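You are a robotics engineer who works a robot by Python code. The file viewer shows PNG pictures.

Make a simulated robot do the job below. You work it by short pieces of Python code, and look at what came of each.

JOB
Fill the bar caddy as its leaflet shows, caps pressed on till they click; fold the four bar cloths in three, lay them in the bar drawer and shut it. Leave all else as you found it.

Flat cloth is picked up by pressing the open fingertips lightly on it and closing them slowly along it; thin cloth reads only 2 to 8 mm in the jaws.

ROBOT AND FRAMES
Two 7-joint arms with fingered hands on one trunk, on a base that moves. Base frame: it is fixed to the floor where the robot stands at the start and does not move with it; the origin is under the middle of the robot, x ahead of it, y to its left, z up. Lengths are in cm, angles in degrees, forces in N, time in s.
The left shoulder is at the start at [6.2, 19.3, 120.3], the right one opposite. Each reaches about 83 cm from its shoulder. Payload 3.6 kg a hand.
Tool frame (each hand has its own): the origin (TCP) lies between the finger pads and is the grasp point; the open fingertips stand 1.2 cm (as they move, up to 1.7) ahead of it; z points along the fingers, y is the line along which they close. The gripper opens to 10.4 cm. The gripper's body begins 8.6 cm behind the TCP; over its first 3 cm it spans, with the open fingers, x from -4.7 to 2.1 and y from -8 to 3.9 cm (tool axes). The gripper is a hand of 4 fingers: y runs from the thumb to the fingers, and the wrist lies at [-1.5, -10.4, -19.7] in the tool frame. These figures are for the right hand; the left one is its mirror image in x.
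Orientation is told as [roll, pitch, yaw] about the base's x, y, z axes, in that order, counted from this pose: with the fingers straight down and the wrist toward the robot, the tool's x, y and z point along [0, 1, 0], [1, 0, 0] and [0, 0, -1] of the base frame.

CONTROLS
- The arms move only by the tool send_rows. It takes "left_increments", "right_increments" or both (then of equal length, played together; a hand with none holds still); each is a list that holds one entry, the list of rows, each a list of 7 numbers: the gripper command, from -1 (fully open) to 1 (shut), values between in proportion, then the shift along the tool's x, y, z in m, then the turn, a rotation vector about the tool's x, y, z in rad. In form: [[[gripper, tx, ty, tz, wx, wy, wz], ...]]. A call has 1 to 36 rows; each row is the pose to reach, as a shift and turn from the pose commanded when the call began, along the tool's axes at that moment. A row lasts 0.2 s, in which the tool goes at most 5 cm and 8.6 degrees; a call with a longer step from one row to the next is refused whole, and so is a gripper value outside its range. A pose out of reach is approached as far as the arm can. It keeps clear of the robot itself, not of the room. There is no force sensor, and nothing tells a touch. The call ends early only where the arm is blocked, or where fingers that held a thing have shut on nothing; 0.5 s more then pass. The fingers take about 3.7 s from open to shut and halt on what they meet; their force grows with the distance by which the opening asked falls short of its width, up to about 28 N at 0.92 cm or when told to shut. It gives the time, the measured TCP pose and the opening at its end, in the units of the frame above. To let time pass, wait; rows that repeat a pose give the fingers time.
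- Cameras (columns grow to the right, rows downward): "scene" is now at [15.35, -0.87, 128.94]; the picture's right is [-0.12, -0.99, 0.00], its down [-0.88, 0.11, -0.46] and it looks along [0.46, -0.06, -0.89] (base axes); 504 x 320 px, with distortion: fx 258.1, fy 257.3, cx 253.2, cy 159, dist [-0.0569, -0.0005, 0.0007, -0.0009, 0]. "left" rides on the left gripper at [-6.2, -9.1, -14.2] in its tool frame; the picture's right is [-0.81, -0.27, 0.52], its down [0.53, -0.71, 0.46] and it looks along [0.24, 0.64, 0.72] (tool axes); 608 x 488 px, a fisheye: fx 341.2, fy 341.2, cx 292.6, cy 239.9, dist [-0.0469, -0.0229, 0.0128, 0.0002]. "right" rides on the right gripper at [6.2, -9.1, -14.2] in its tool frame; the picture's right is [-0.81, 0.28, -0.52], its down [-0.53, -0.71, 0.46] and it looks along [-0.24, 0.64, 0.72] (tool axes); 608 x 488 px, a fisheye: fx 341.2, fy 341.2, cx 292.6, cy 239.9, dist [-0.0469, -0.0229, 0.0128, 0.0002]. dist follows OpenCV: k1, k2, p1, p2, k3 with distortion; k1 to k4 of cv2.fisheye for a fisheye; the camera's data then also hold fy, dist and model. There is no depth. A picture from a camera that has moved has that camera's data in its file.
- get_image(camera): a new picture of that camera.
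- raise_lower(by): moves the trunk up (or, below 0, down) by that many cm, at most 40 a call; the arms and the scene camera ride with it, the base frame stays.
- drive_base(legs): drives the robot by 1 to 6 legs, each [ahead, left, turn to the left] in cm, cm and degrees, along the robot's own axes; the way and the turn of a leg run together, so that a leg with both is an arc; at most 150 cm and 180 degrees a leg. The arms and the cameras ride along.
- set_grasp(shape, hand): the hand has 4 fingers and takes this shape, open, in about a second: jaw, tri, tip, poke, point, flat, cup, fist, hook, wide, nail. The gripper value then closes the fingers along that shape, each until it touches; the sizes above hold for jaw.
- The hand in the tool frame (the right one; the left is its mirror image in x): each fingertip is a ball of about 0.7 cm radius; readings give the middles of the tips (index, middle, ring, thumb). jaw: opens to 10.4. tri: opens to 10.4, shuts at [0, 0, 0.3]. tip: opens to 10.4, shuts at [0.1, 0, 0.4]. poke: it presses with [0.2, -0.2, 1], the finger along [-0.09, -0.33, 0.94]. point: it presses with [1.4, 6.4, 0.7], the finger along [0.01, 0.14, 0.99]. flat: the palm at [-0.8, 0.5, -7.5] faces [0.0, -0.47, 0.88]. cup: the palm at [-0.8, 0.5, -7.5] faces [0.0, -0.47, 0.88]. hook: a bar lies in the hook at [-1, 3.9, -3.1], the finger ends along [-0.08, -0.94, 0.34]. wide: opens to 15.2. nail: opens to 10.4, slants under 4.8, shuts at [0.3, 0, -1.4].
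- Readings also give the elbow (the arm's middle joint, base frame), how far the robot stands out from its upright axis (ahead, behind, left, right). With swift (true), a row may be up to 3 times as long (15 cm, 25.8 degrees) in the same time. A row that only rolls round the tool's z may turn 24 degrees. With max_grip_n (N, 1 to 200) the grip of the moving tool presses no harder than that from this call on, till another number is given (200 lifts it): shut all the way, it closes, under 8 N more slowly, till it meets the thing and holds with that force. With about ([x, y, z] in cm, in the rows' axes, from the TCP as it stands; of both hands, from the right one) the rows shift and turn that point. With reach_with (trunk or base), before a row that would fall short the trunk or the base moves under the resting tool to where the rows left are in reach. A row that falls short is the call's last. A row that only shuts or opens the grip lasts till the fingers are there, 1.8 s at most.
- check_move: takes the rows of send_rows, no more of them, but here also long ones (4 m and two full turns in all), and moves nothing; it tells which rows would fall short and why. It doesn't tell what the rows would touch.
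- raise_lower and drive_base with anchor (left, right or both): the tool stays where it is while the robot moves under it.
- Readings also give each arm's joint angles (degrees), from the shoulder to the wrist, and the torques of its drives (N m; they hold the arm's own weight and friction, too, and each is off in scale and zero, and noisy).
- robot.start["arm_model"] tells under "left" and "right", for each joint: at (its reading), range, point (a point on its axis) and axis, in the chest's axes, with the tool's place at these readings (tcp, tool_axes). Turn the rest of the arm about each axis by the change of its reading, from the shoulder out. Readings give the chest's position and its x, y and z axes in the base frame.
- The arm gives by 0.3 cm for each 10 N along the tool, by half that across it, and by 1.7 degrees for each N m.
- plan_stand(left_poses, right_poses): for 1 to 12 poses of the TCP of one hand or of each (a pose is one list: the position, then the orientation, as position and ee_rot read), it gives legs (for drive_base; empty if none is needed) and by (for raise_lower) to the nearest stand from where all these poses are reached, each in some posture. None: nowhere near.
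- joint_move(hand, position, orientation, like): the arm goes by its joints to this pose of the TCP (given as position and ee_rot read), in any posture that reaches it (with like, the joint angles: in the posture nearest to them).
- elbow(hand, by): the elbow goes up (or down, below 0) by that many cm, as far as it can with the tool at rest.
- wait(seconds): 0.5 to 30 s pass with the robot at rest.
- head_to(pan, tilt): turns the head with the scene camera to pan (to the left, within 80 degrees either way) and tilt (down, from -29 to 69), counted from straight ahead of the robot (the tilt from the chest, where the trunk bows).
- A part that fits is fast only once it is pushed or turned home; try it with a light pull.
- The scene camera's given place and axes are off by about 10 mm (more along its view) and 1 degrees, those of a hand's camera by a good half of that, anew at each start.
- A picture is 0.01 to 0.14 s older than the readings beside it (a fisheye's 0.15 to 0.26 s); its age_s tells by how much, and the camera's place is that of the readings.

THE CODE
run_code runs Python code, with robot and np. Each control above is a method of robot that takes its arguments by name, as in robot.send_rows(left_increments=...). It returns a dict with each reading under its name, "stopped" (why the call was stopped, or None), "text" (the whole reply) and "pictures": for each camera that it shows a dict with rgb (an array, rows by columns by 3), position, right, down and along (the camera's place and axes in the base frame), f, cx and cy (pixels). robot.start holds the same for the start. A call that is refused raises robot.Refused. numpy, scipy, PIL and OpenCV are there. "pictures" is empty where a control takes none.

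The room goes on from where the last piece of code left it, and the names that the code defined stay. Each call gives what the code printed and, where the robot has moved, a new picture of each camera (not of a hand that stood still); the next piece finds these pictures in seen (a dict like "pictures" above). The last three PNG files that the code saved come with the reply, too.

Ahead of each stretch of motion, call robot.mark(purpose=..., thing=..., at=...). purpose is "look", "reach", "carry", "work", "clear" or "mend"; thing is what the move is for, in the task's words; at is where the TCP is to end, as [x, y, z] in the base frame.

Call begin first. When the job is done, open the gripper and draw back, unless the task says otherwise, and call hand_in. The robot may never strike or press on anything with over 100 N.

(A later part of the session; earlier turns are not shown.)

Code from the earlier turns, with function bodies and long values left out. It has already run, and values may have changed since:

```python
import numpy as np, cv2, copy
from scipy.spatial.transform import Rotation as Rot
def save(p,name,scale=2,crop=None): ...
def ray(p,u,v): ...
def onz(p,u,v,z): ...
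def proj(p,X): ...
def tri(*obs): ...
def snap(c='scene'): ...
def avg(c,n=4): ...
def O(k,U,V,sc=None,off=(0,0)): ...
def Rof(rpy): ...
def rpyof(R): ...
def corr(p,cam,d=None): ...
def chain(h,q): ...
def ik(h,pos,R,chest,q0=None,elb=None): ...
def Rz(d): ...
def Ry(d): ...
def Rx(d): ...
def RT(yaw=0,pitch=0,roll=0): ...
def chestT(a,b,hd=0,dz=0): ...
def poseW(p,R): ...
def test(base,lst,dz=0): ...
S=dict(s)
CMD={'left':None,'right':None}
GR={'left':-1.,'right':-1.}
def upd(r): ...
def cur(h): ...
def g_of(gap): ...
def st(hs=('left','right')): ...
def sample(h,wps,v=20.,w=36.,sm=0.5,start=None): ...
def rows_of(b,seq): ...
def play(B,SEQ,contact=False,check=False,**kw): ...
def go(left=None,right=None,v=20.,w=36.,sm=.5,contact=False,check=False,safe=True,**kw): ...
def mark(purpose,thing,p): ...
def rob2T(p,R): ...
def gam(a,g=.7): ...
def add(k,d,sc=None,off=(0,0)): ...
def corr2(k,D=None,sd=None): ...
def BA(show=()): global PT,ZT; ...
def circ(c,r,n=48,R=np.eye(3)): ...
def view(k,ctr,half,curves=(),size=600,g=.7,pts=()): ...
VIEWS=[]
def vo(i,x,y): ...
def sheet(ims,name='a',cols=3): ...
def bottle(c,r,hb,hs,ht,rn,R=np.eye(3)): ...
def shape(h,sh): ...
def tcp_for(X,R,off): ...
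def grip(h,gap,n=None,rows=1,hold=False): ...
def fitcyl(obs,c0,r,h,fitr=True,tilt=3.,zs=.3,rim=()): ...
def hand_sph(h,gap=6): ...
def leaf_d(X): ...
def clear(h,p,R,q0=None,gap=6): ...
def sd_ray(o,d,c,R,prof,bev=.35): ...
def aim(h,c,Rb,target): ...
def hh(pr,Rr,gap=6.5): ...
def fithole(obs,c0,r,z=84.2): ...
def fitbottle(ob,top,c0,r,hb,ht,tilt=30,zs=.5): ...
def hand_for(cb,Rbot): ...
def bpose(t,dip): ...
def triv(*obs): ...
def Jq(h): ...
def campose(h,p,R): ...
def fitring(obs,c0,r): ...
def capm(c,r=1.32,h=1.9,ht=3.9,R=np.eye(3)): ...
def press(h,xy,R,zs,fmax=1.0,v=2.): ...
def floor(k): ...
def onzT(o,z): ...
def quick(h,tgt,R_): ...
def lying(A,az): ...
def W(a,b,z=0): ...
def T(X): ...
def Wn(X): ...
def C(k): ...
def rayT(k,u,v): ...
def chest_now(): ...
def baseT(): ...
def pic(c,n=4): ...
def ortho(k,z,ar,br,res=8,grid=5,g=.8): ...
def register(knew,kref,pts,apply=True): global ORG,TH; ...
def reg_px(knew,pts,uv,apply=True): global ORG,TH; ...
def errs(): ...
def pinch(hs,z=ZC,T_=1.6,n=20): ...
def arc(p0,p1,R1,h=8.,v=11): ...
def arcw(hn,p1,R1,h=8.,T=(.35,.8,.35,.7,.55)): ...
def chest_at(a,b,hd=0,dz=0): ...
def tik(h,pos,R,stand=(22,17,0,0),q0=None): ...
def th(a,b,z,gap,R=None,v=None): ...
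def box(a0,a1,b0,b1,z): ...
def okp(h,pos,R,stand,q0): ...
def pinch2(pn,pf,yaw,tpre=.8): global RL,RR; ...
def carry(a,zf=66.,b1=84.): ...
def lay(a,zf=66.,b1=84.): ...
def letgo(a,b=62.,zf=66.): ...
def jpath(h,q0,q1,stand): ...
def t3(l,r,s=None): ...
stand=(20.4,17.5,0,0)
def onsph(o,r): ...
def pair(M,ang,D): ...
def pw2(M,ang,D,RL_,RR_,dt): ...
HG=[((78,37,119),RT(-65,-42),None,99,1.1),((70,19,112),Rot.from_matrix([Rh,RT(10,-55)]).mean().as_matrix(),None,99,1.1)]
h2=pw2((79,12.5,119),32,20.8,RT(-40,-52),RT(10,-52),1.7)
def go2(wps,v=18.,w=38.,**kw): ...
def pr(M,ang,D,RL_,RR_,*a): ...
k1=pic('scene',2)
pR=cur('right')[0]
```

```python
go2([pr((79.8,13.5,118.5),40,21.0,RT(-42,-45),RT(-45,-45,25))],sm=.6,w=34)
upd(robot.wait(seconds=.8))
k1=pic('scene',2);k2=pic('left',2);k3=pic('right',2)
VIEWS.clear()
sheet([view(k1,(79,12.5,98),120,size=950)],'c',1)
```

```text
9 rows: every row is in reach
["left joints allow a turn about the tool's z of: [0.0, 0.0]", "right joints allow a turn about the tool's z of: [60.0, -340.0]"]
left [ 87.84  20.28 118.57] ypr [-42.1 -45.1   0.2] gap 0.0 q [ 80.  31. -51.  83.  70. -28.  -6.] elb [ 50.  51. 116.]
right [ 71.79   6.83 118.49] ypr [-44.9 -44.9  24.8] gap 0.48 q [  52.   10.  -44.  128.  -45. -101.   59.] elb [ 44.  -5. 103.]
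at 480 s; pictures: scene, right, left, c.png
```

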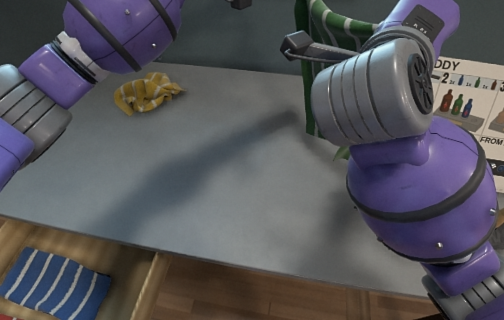

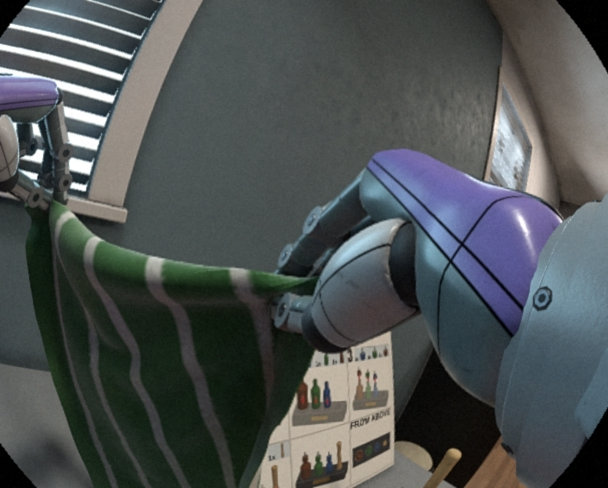

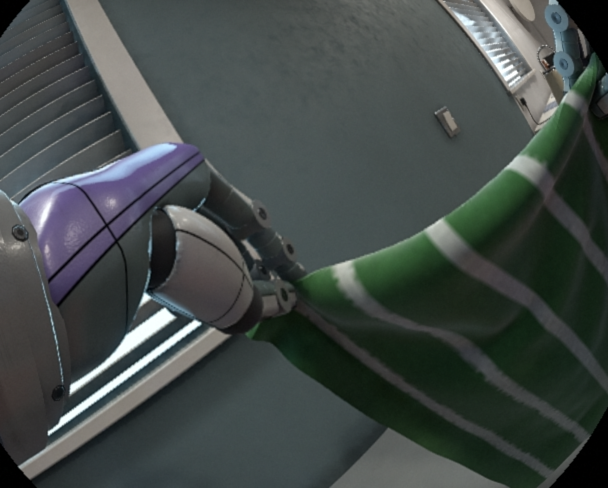

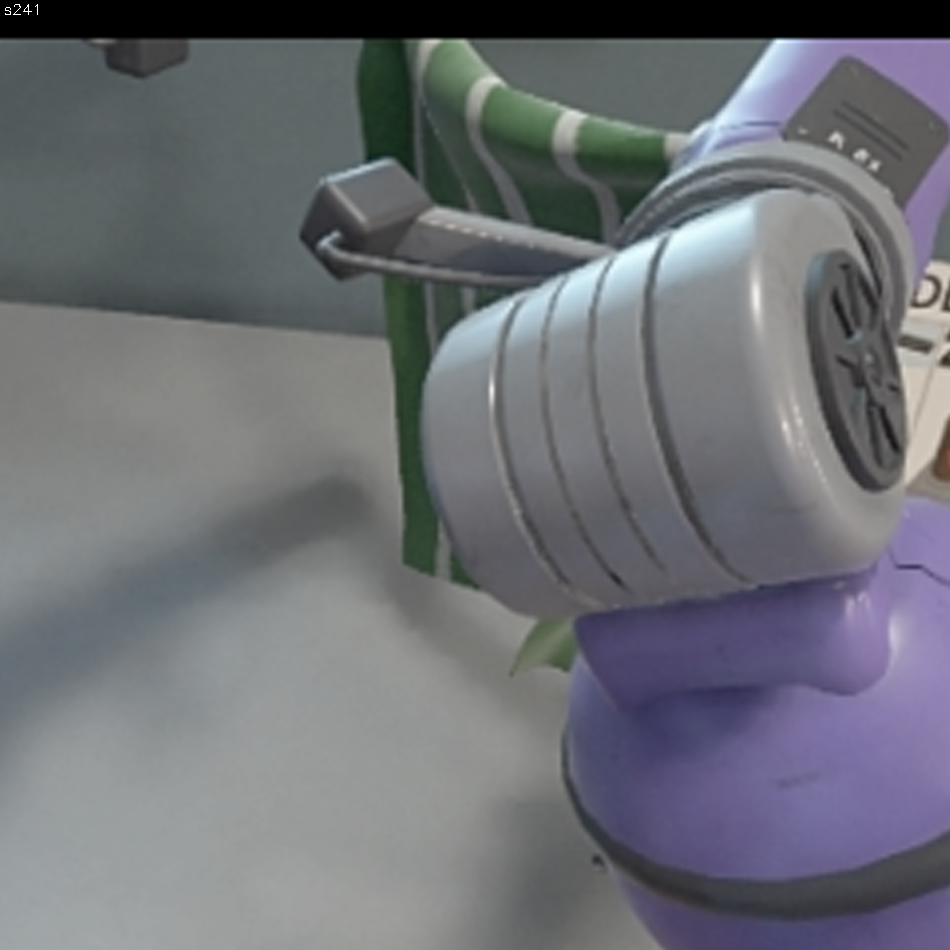

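```python
go2([pr((80.5,14.5,116.5),40,21.3,RT(-42,-45),RT(-38,-45,25)),pr((82.5,23,113.5),38,21.3,RT(-45,-40),RT(-25,-42,25)),pr((76,33,104),35,21.3,RT(-52,-25),RT(-10,-30,20))],v=11,sm=.5)
k1=pic('scene',2);k2=pic('left',2);k3=pic('right',2)
VIEWS.clear()
sheet([view(k1,(80,20,85),100,size=900),view(k3,(80,15,82),150,size=900)],'c',2)
```

```text
16 rows: every row is in reach
["left joints allow a turn about the tool's z of: [30.0, -30.0]", "right joints allow a turn about the tool's z of: [50.0, -110.0]"]
left [ 84.72  39.19 103.96] ypr [-52.1 -24.9  -0. ] gap 0.0 q [ 74.  41. -44.  61. 107. -55. -58.] elb [ 46.  56. 116.]
right [ 67.27  26.85 103.95] ypr [-10.2 -30.1  20.1] gap 0.48 q [ 45.   5. -60. 117. -29. -85.  69.] elb [ 40.  -2. 100.]
at 484 s; pictures: scene, right, left, c.png
```

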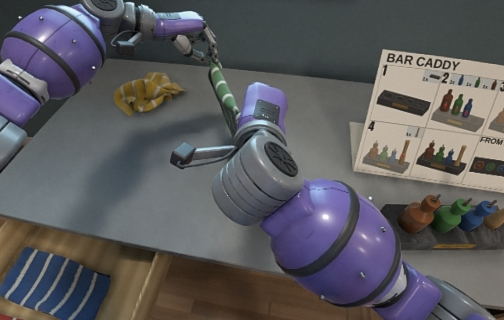

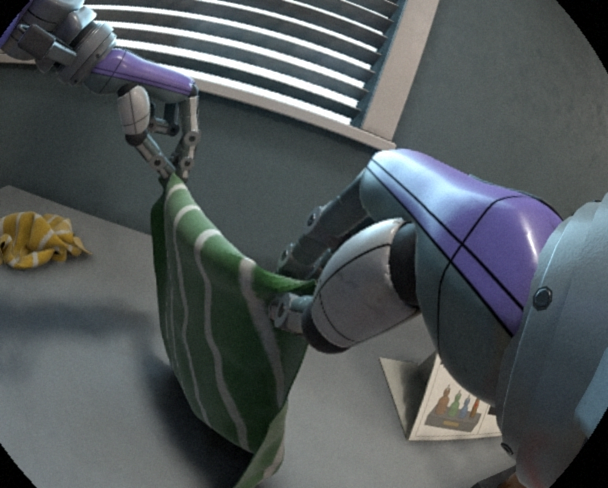

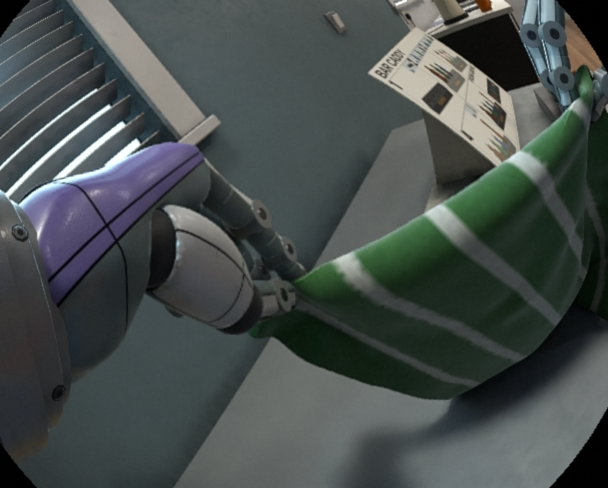

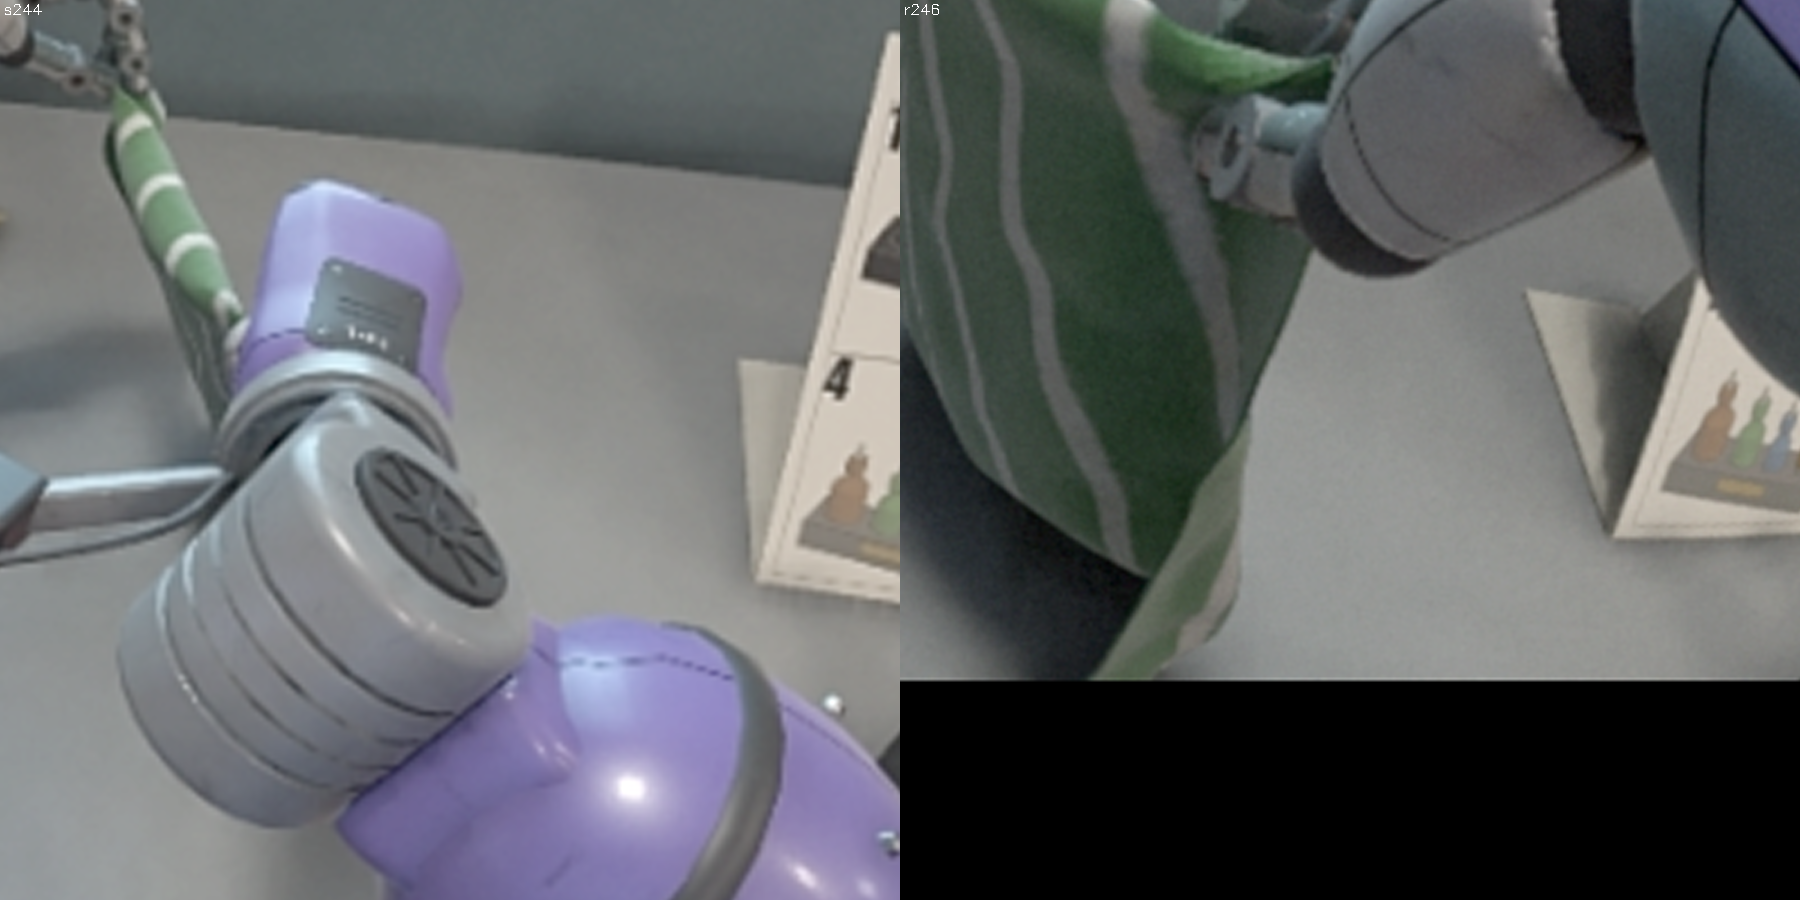

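```python
go2([pr((67,41,93),52,21.3,RT(-38,-20),RT(0,-25,15)),pr((59,47.5,83.5),74,21.3,RT(-16,-20),RT(0,-22,10))],v=11,sm=.5)
k1=pic('scene',3);k2=pic('left',3);k3=pic('right',3)
sheet([ortho(k2,80.2,(50,102),(15,68),16,2),ortho(k3,80.2,(50,102),(15,68),16,2)],'c',2)
```

```text
19 rows: every row is in reach
["left joints allow a turn about the tool's z of: [170.0, -40.0]", "right joints allow a turn about the tool's z of: [20.0, -130.0]"]
left [61.93 57.76 83.58] ypr [-15.9 -20.1   0.1] gap 0.0 q [ -5.  67. -12.  94. 129.  -6. -70.] elb [ 22.  65. 114.]
right [55.99 37.15 83.53] ypr [  0.3 -22.1  10.1] gap 0.48 q [ 40.  -5. -87.  86. -35. -80.  93.] elb [37.  3. 99.]
at 489 s; pictures: scene, right, left, c.png
```

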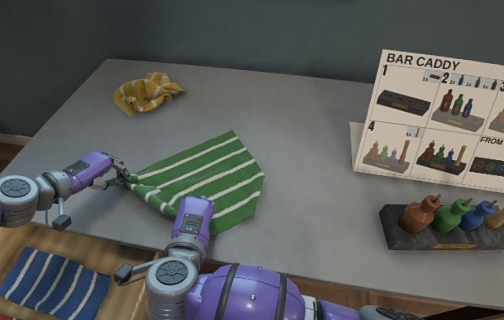

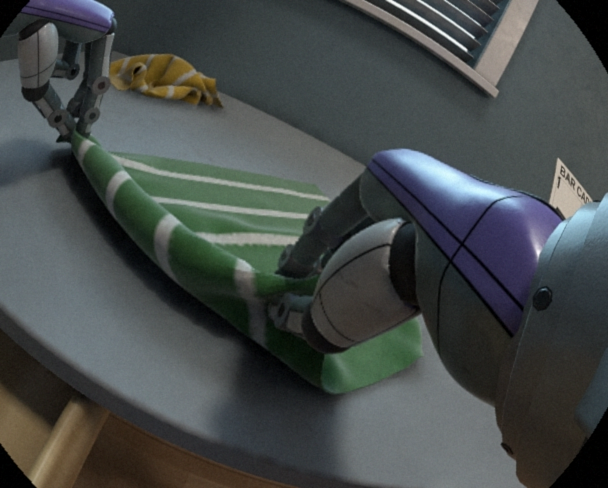

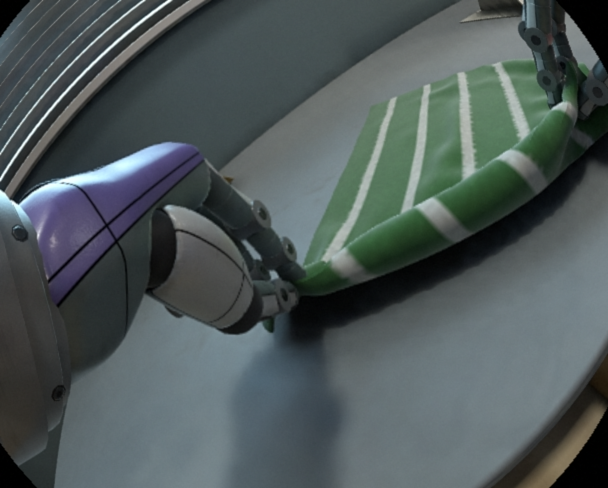

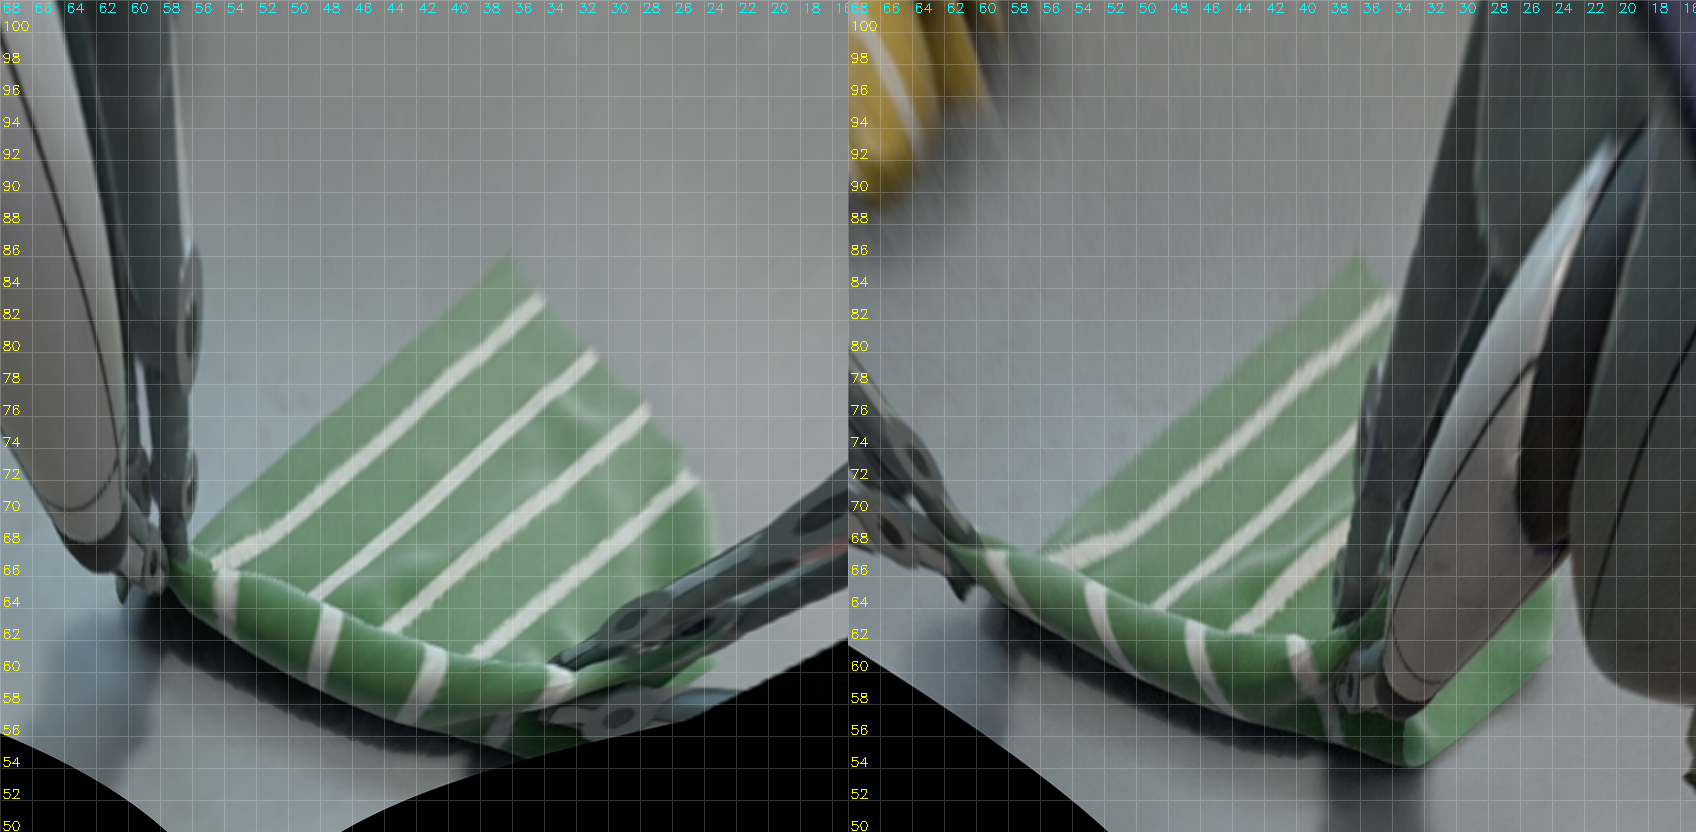

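```python
for RRx in(RT(15,-15,5),RT(30,-15,0),RT(45,-10,0)):
    wp=[(((59,61.5,83),RT(-35,-20)),((47.8,43.4,84),RRx))]
    if go2(wp,v=9,check=True): break
go2(wp,v=9,safe=False)
k1=pic('scene',3);k2=pic('left',3);k3=pic('right',3)
sheet([ortho(k2,80.2,(40,92),(15,68),12,2),ortho(k3,80.2,(40,92),(15,68),12,2),ortho(k1,80.2,(40,92),(15,68),12,2)],'c',3)
```

```text
9 rows: every row is in reach
["left joints allow a turn about the tool's z of: [120.0, -60.0]", "right joints allow a turn about the tool's z of: [10.0, -100.0]"]
left [59.01 61.42 83.04] ypr [-35.  -19.7  -0.3] gap 0.0 q [ -1.  59.   0.  75. 131. -44. -91.] elb [ 22.  63. 111.]
right [47.89 43.38 84.04] ypr [ 14.9 -14.8   5. ] gap 0.49 q [ 38. -12. -91.  86. -28. -82.  80.] elb [35.  8. 99.]
at 492 s; pictures: scene, right, left, c.png
```

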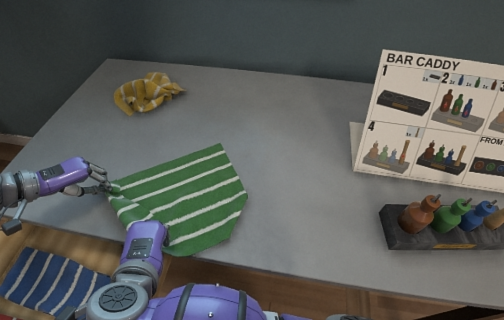

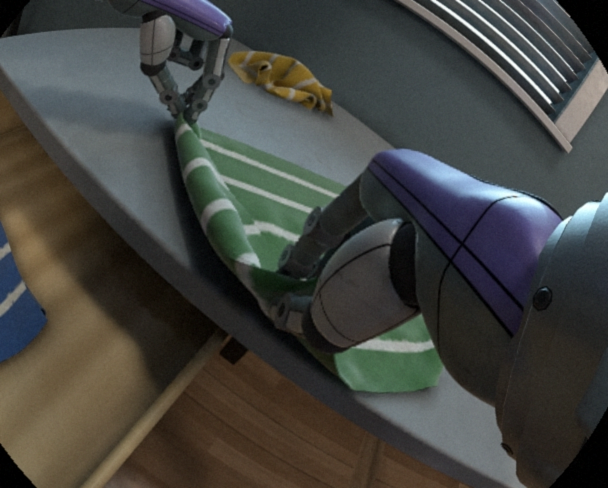

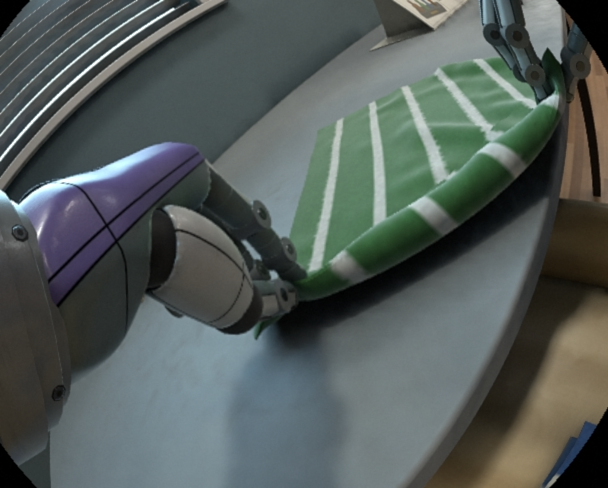

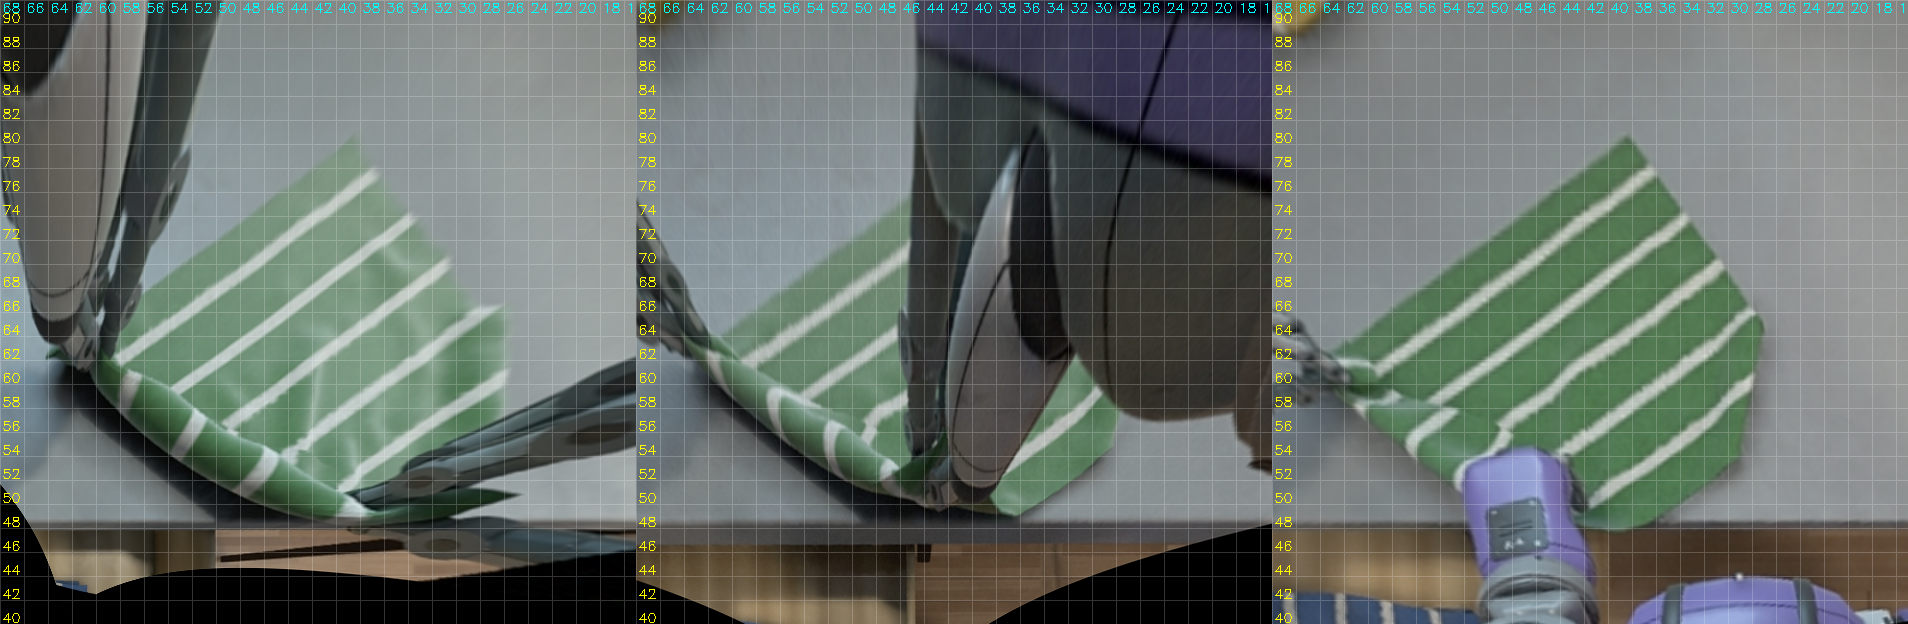

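```python
mark('clear','green bar cloth',(65,37,85))
wp=[(((57.8,63,82.7),RT(-40,-22),2.5),((46.6,44.6,83),RT(15,-18,5),2.5)),
    (((56.3,65,84),None,4.5),((44.5,45,85),RT(20,-18,0),4.5)),
    (((57,63,88),RT(-45,-12),6),((45.5,38,88),RT(35,-12),6)),
    (((65,37.5,85.5),RT(-52,-1.2),8.5),((51,11,87.5),RT(88,-1.2),6.7))]
go2(wp,v=20)
k1=pic('scene',3);k2=pic('left',3);k3=pic('right',3)
sheet([ortho(k2,80.2,(40,92),(15,72),11,2),ortho(k3,80.2,(40,92),(15,72),11,2),ortho(k1,80.2,(40,92),(15,72),11,2)],'c',3)
```

```text
21 rows: every row is in reach
["left joints allow a turn about the tool's z of: [160.0, -170.0]", "right joints allow a turn about the tool's z of: [130.0, -220.0]"]
left [65.02 37.56 85.47] ypr [-52.   -1.6   0.4] gap 8.68 q [ 38.  53. -40. 100.  70. -50. -27.] elb [ 34.  60. 109.]
right [50.95 11.05 87.59] ypr [87.7 -1.1  0. ] gap 6.65 q [  82.   53. -103.  121.   72.  -35.  -21.] elb [ 43. -25. 118.]
at 496 s; pictures: scene, right, left, c.png
```

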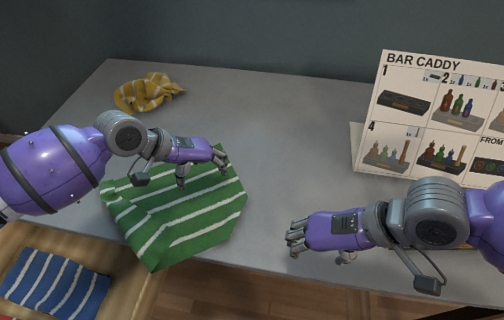

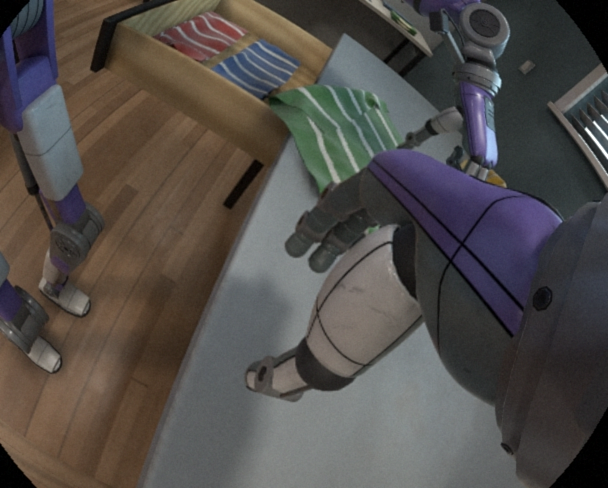

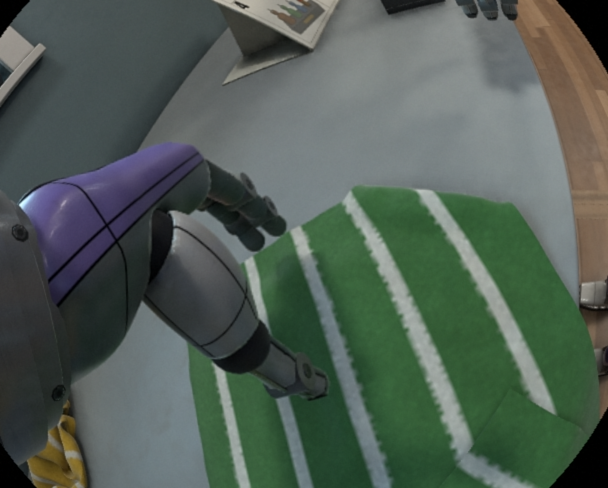

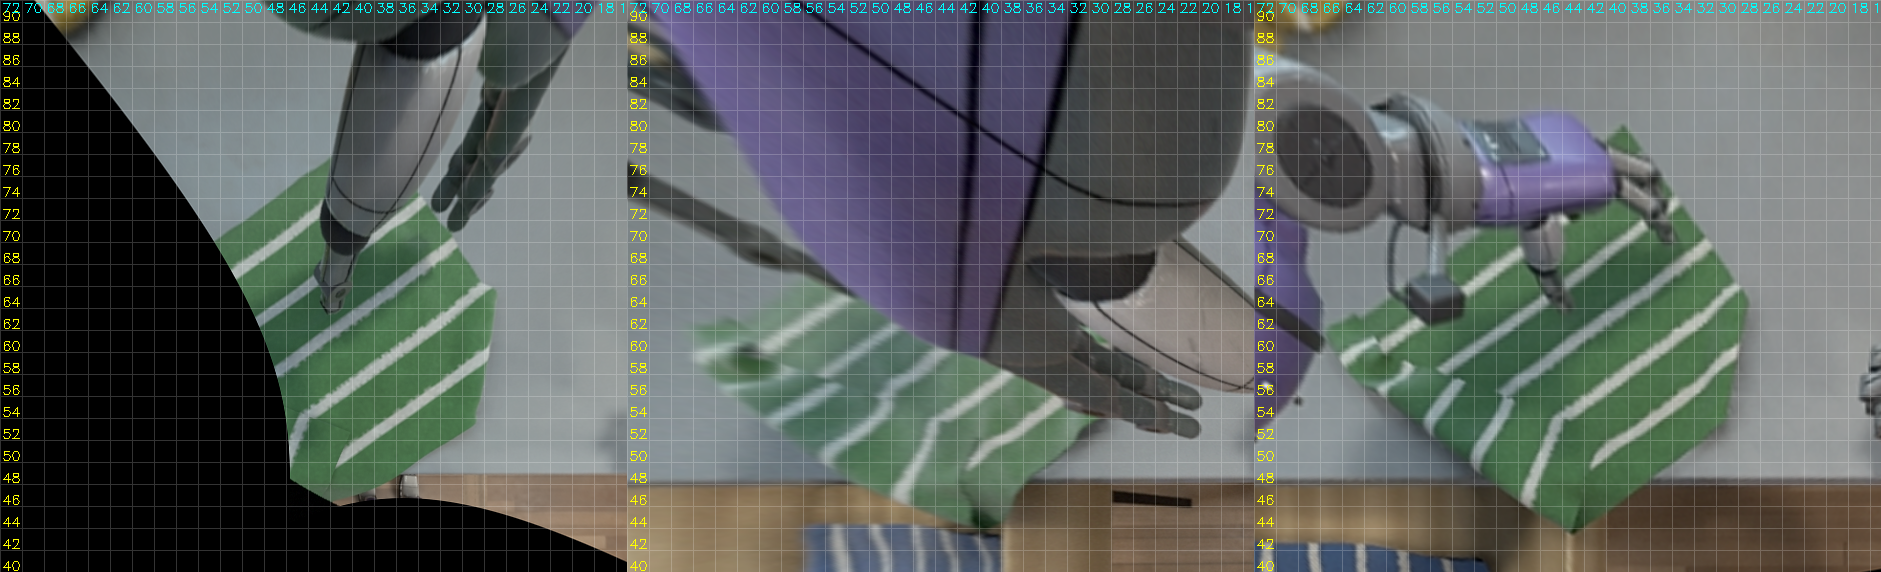

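```python
k1=pic('scene',8);k2=pic('left',8);k3=pic('right',8)
VIEWS.clear()
sheet([ortho(k1,80.5,(40,84),(24,70),20,2),view(k2,(500,400),110,size=880)],'c',2)
sheet([view(k3,(54,53,80),65,size=900),view(k1,(54,53,80),60,size=900)],'b',2)
```

```text
at 496 s; pictures: c.png, b.png
```

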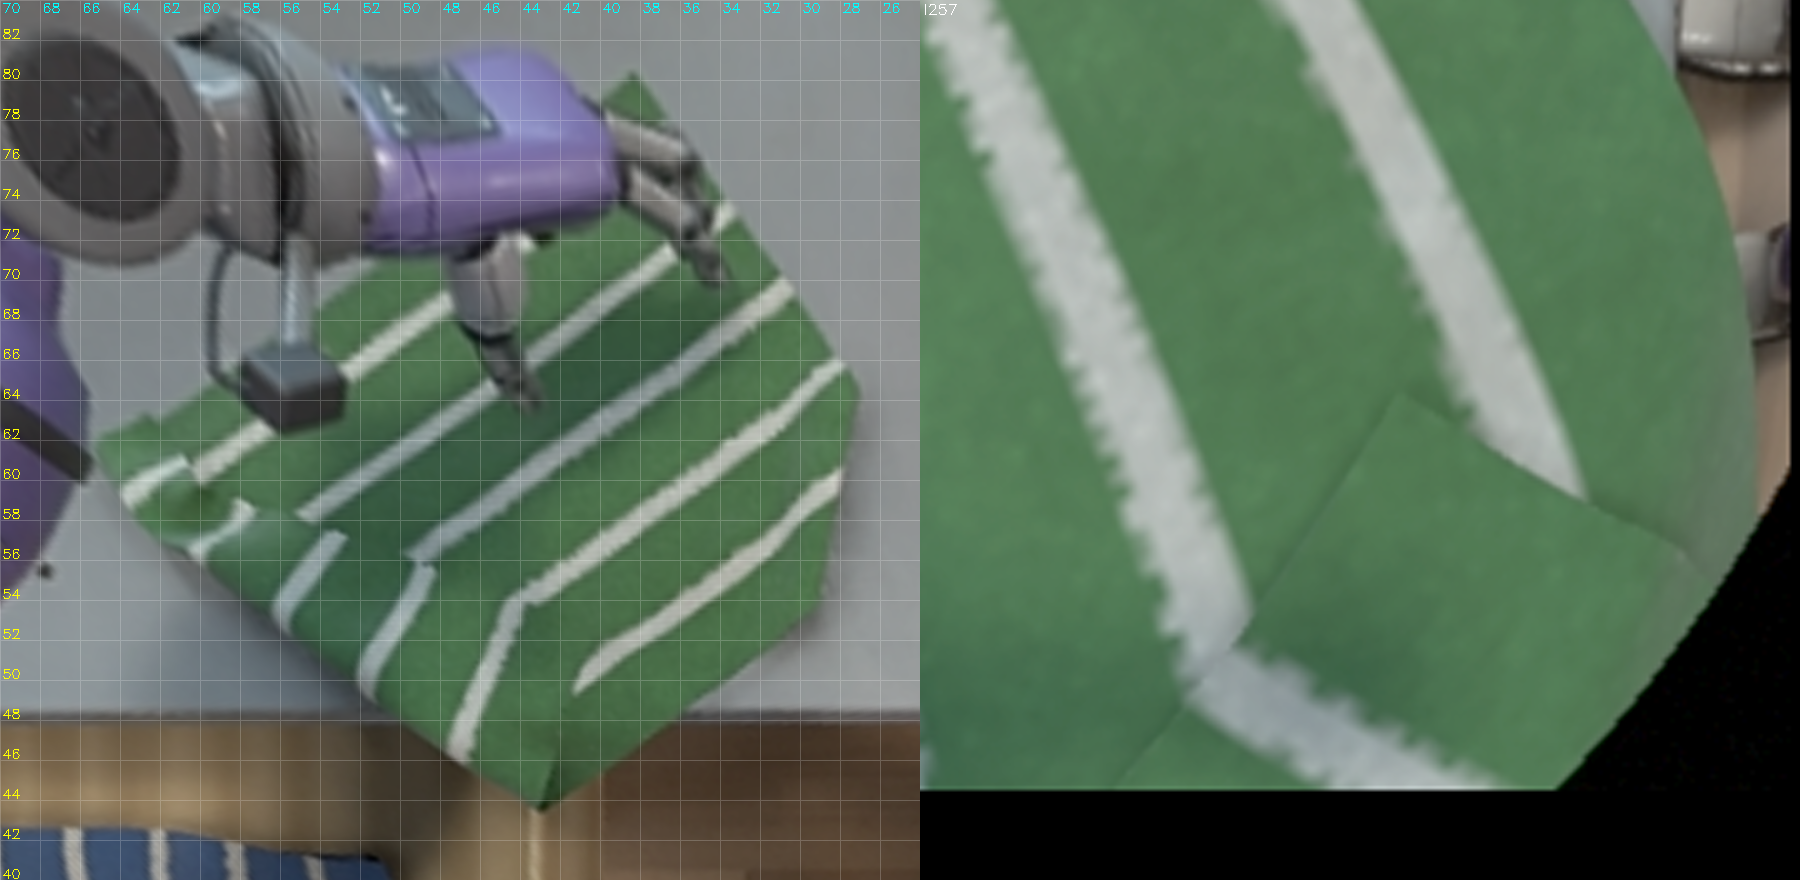

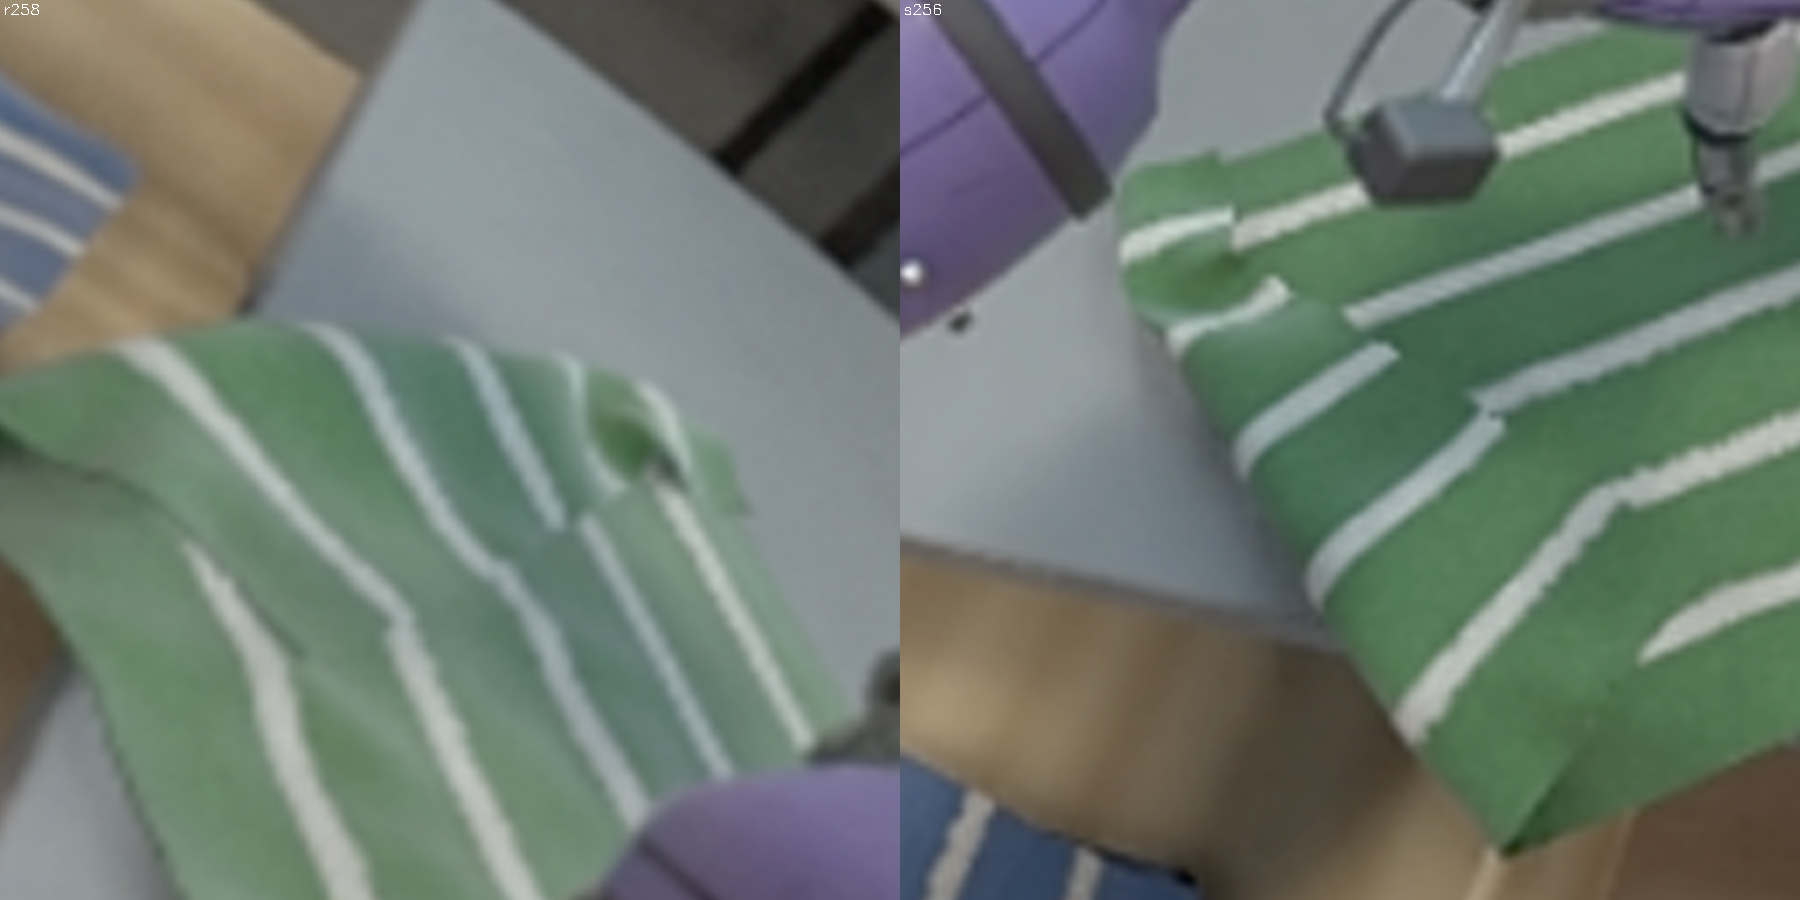

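```python
mark('work','green bar cloth',(64.8,12.8,81.05))
go(left=[((64.6,36.2,82.3),RT(-54,-.9),None,10),((64.6,36.2,81.0),None,None,3),(None,None,None,None,.2),((65.3,24,81.0),RT(-76,-.9),None,8)],contact=True,sm=.3);errs()
k1=pic('scene',3);k2=pic('left',3)
sheet([ortho(k1,80.3,(42,88),(2,60),16,2)],'c',1)
```

```text
15 rows: every row is in reach
["left joints allow a turn about the tool's z of: [130.0, -130.0]"]
left [65.24 24.   81.13] ypr [-76.3  -0.9  -0.1] gap 8.63 q [ 49.  32. -51.  85.  71. -58. -46.] elb [ 41.  51. 105.]
left err [-0.06  0.    0.13] tq [4.5, 0.29, 0.19] gap 8.63 [[-0.88, 4.98, 0.36], [0.94, 4.98, 0.41], [2.49, -0.77, -5.5], [0.0, -5.17, 0.29]]
at 500 s; pictures: scene, left, c.png
```

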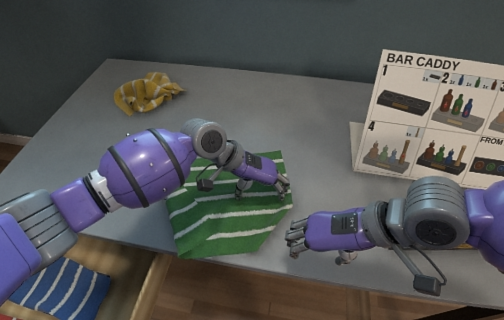

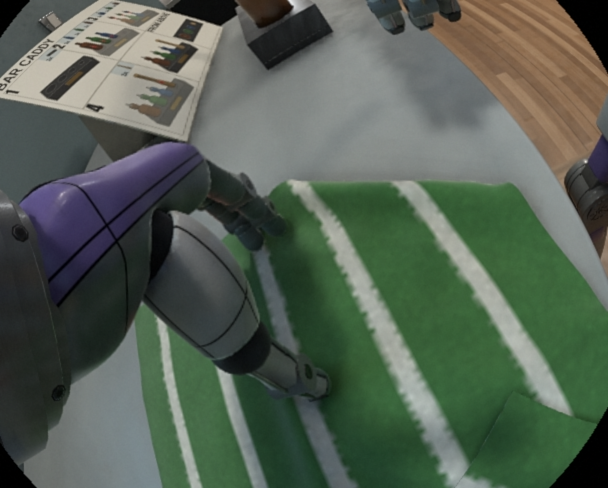

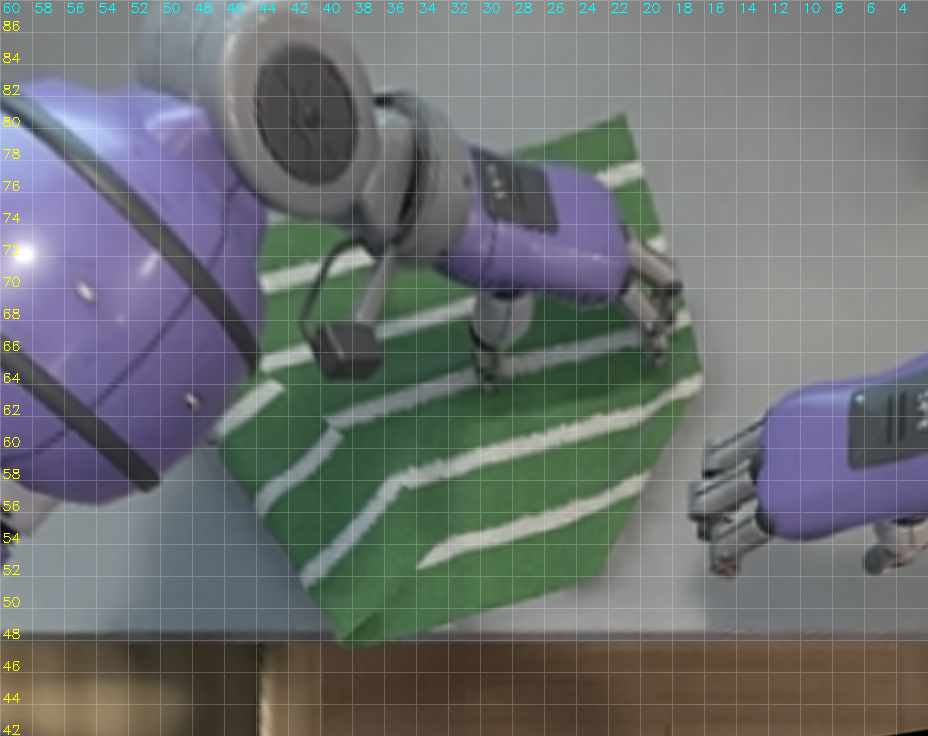

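```python
go(left=[((65.3,13.8,81.02),RT(-93,-.9),None,8),((65.3,13.8,84),None,None,8),((62,27,86),RT(-90,-8),3,16)],sm=.3)
k1=pic('scene',6);k2=pic('left',6);k3=pic('right',6)
sheet([ortho(k1,80.3,(44,84),(0,50),19,2),ortho(k2,80.3,(44,84),(0,50),19,2)],'c',2)
```

```text
20 rows: every row is in reach
["left joints allow a turn about the tool's z of: [140.0, -170.0]"]
left [61.96 26.99 85.95] ypr [-90.1  -8.   -0.2] gap 3.08 q [ 47.  40. -46.  92.  88. -65. -64.] elb [ 39.  55. 106.]
at 504 s; pictures: scene, left, c.png
```

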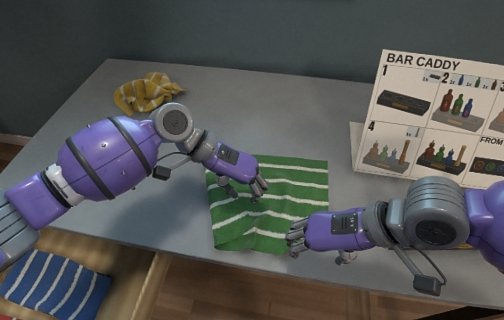

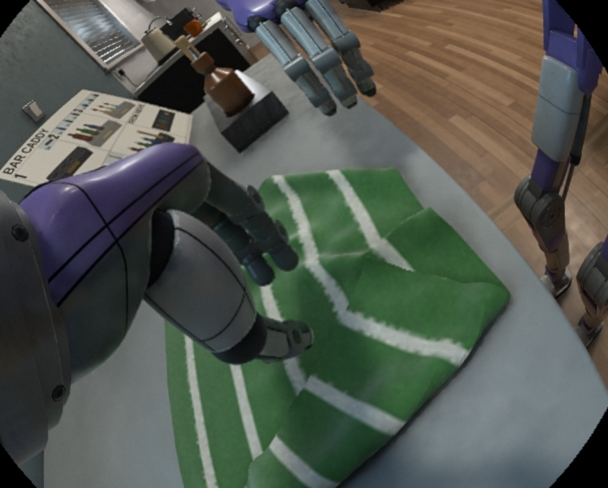

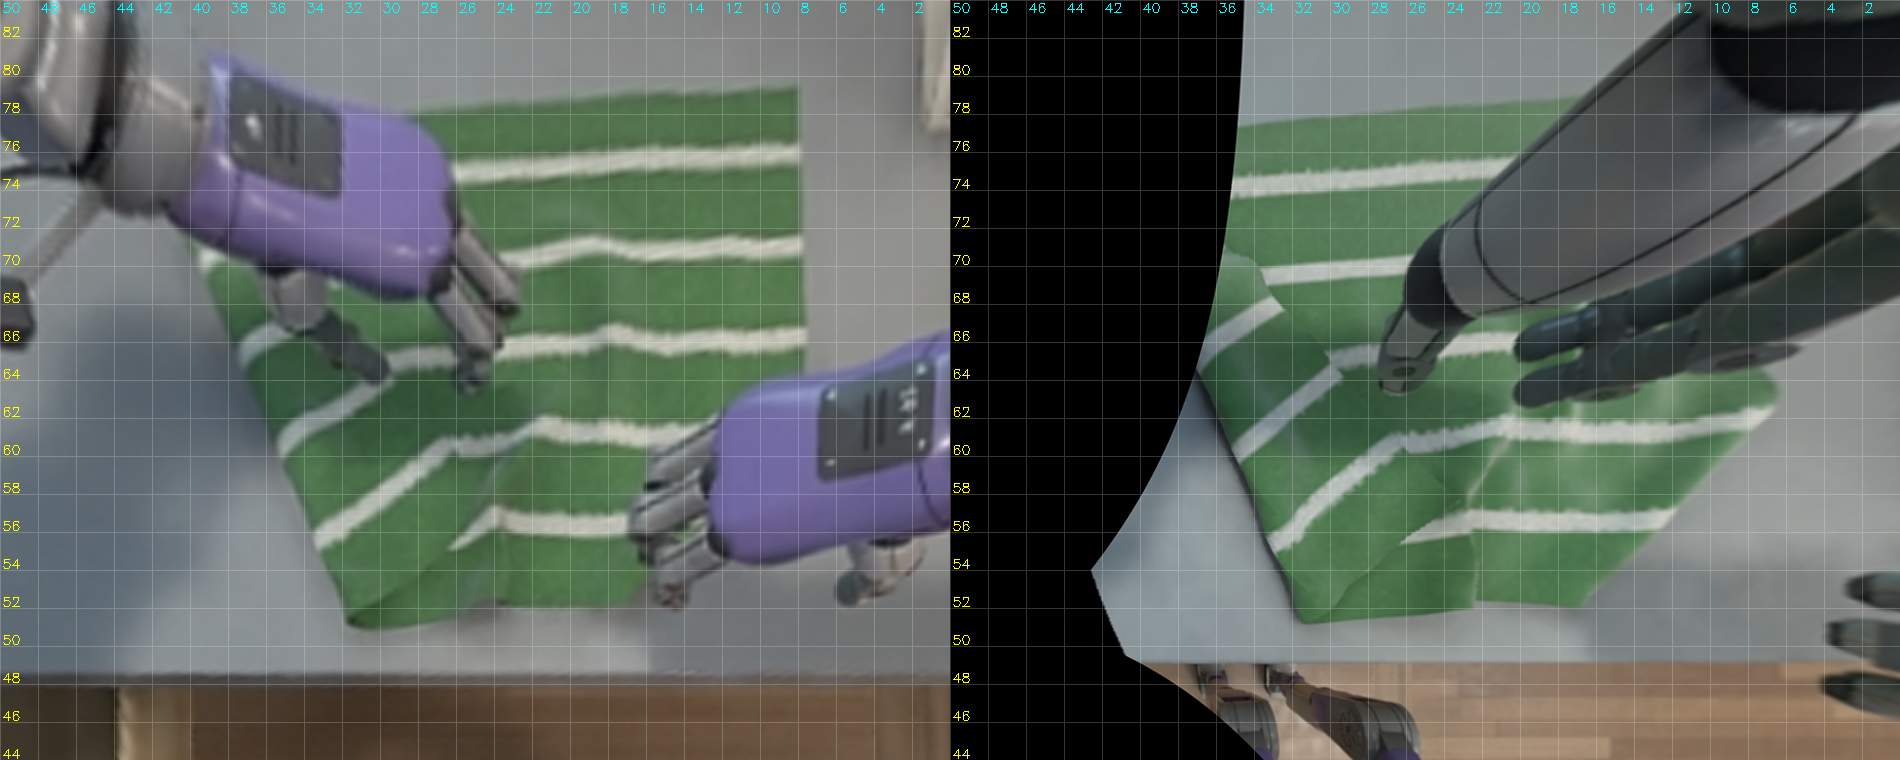

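```python
mark('work','green bar cloth',(53.5,44,83))
RS=RT(-72,-20)
go(left=[th(60.3,27.6,82.6,3,RS,8),th(60.3,27.6,80.92,3,RS,3),(None,None,None,None,.2),th(57,36.2,80.92,3,RS,7)],contact=True,sm=.3);errs()
k1=pic('scene',3);k2=pic('left',3);k3=pic('right',3)
sheet([ortho(k1,80.3,(44,84),(0,50),19,2),view(k2,(370,350),190,size=760)],'c',2)
```

```text
15 rows: every row is in reach
["left joints allow a turn about the tool's z of: [150.0, -30.0]"]
left [57.6  34.34 82.04] ypr [-72.1 -19.8   0.3] gap 3.0 q [ 20.  50. -29.  96. 104. -47. -79.] elb [ 28.  60. 106.]
left err [-0.01  0.04  0.1 ] tq [4.68, 0.29, -0.17] gap 3.0 [[-0.88, 2.23, 0.37], [0.88, 2.17, 0.32], [2.49, -0.74, -5.54], [0.06, -2.18, 0.29]]
at 508 s; pictures: scene, left, c.png
```

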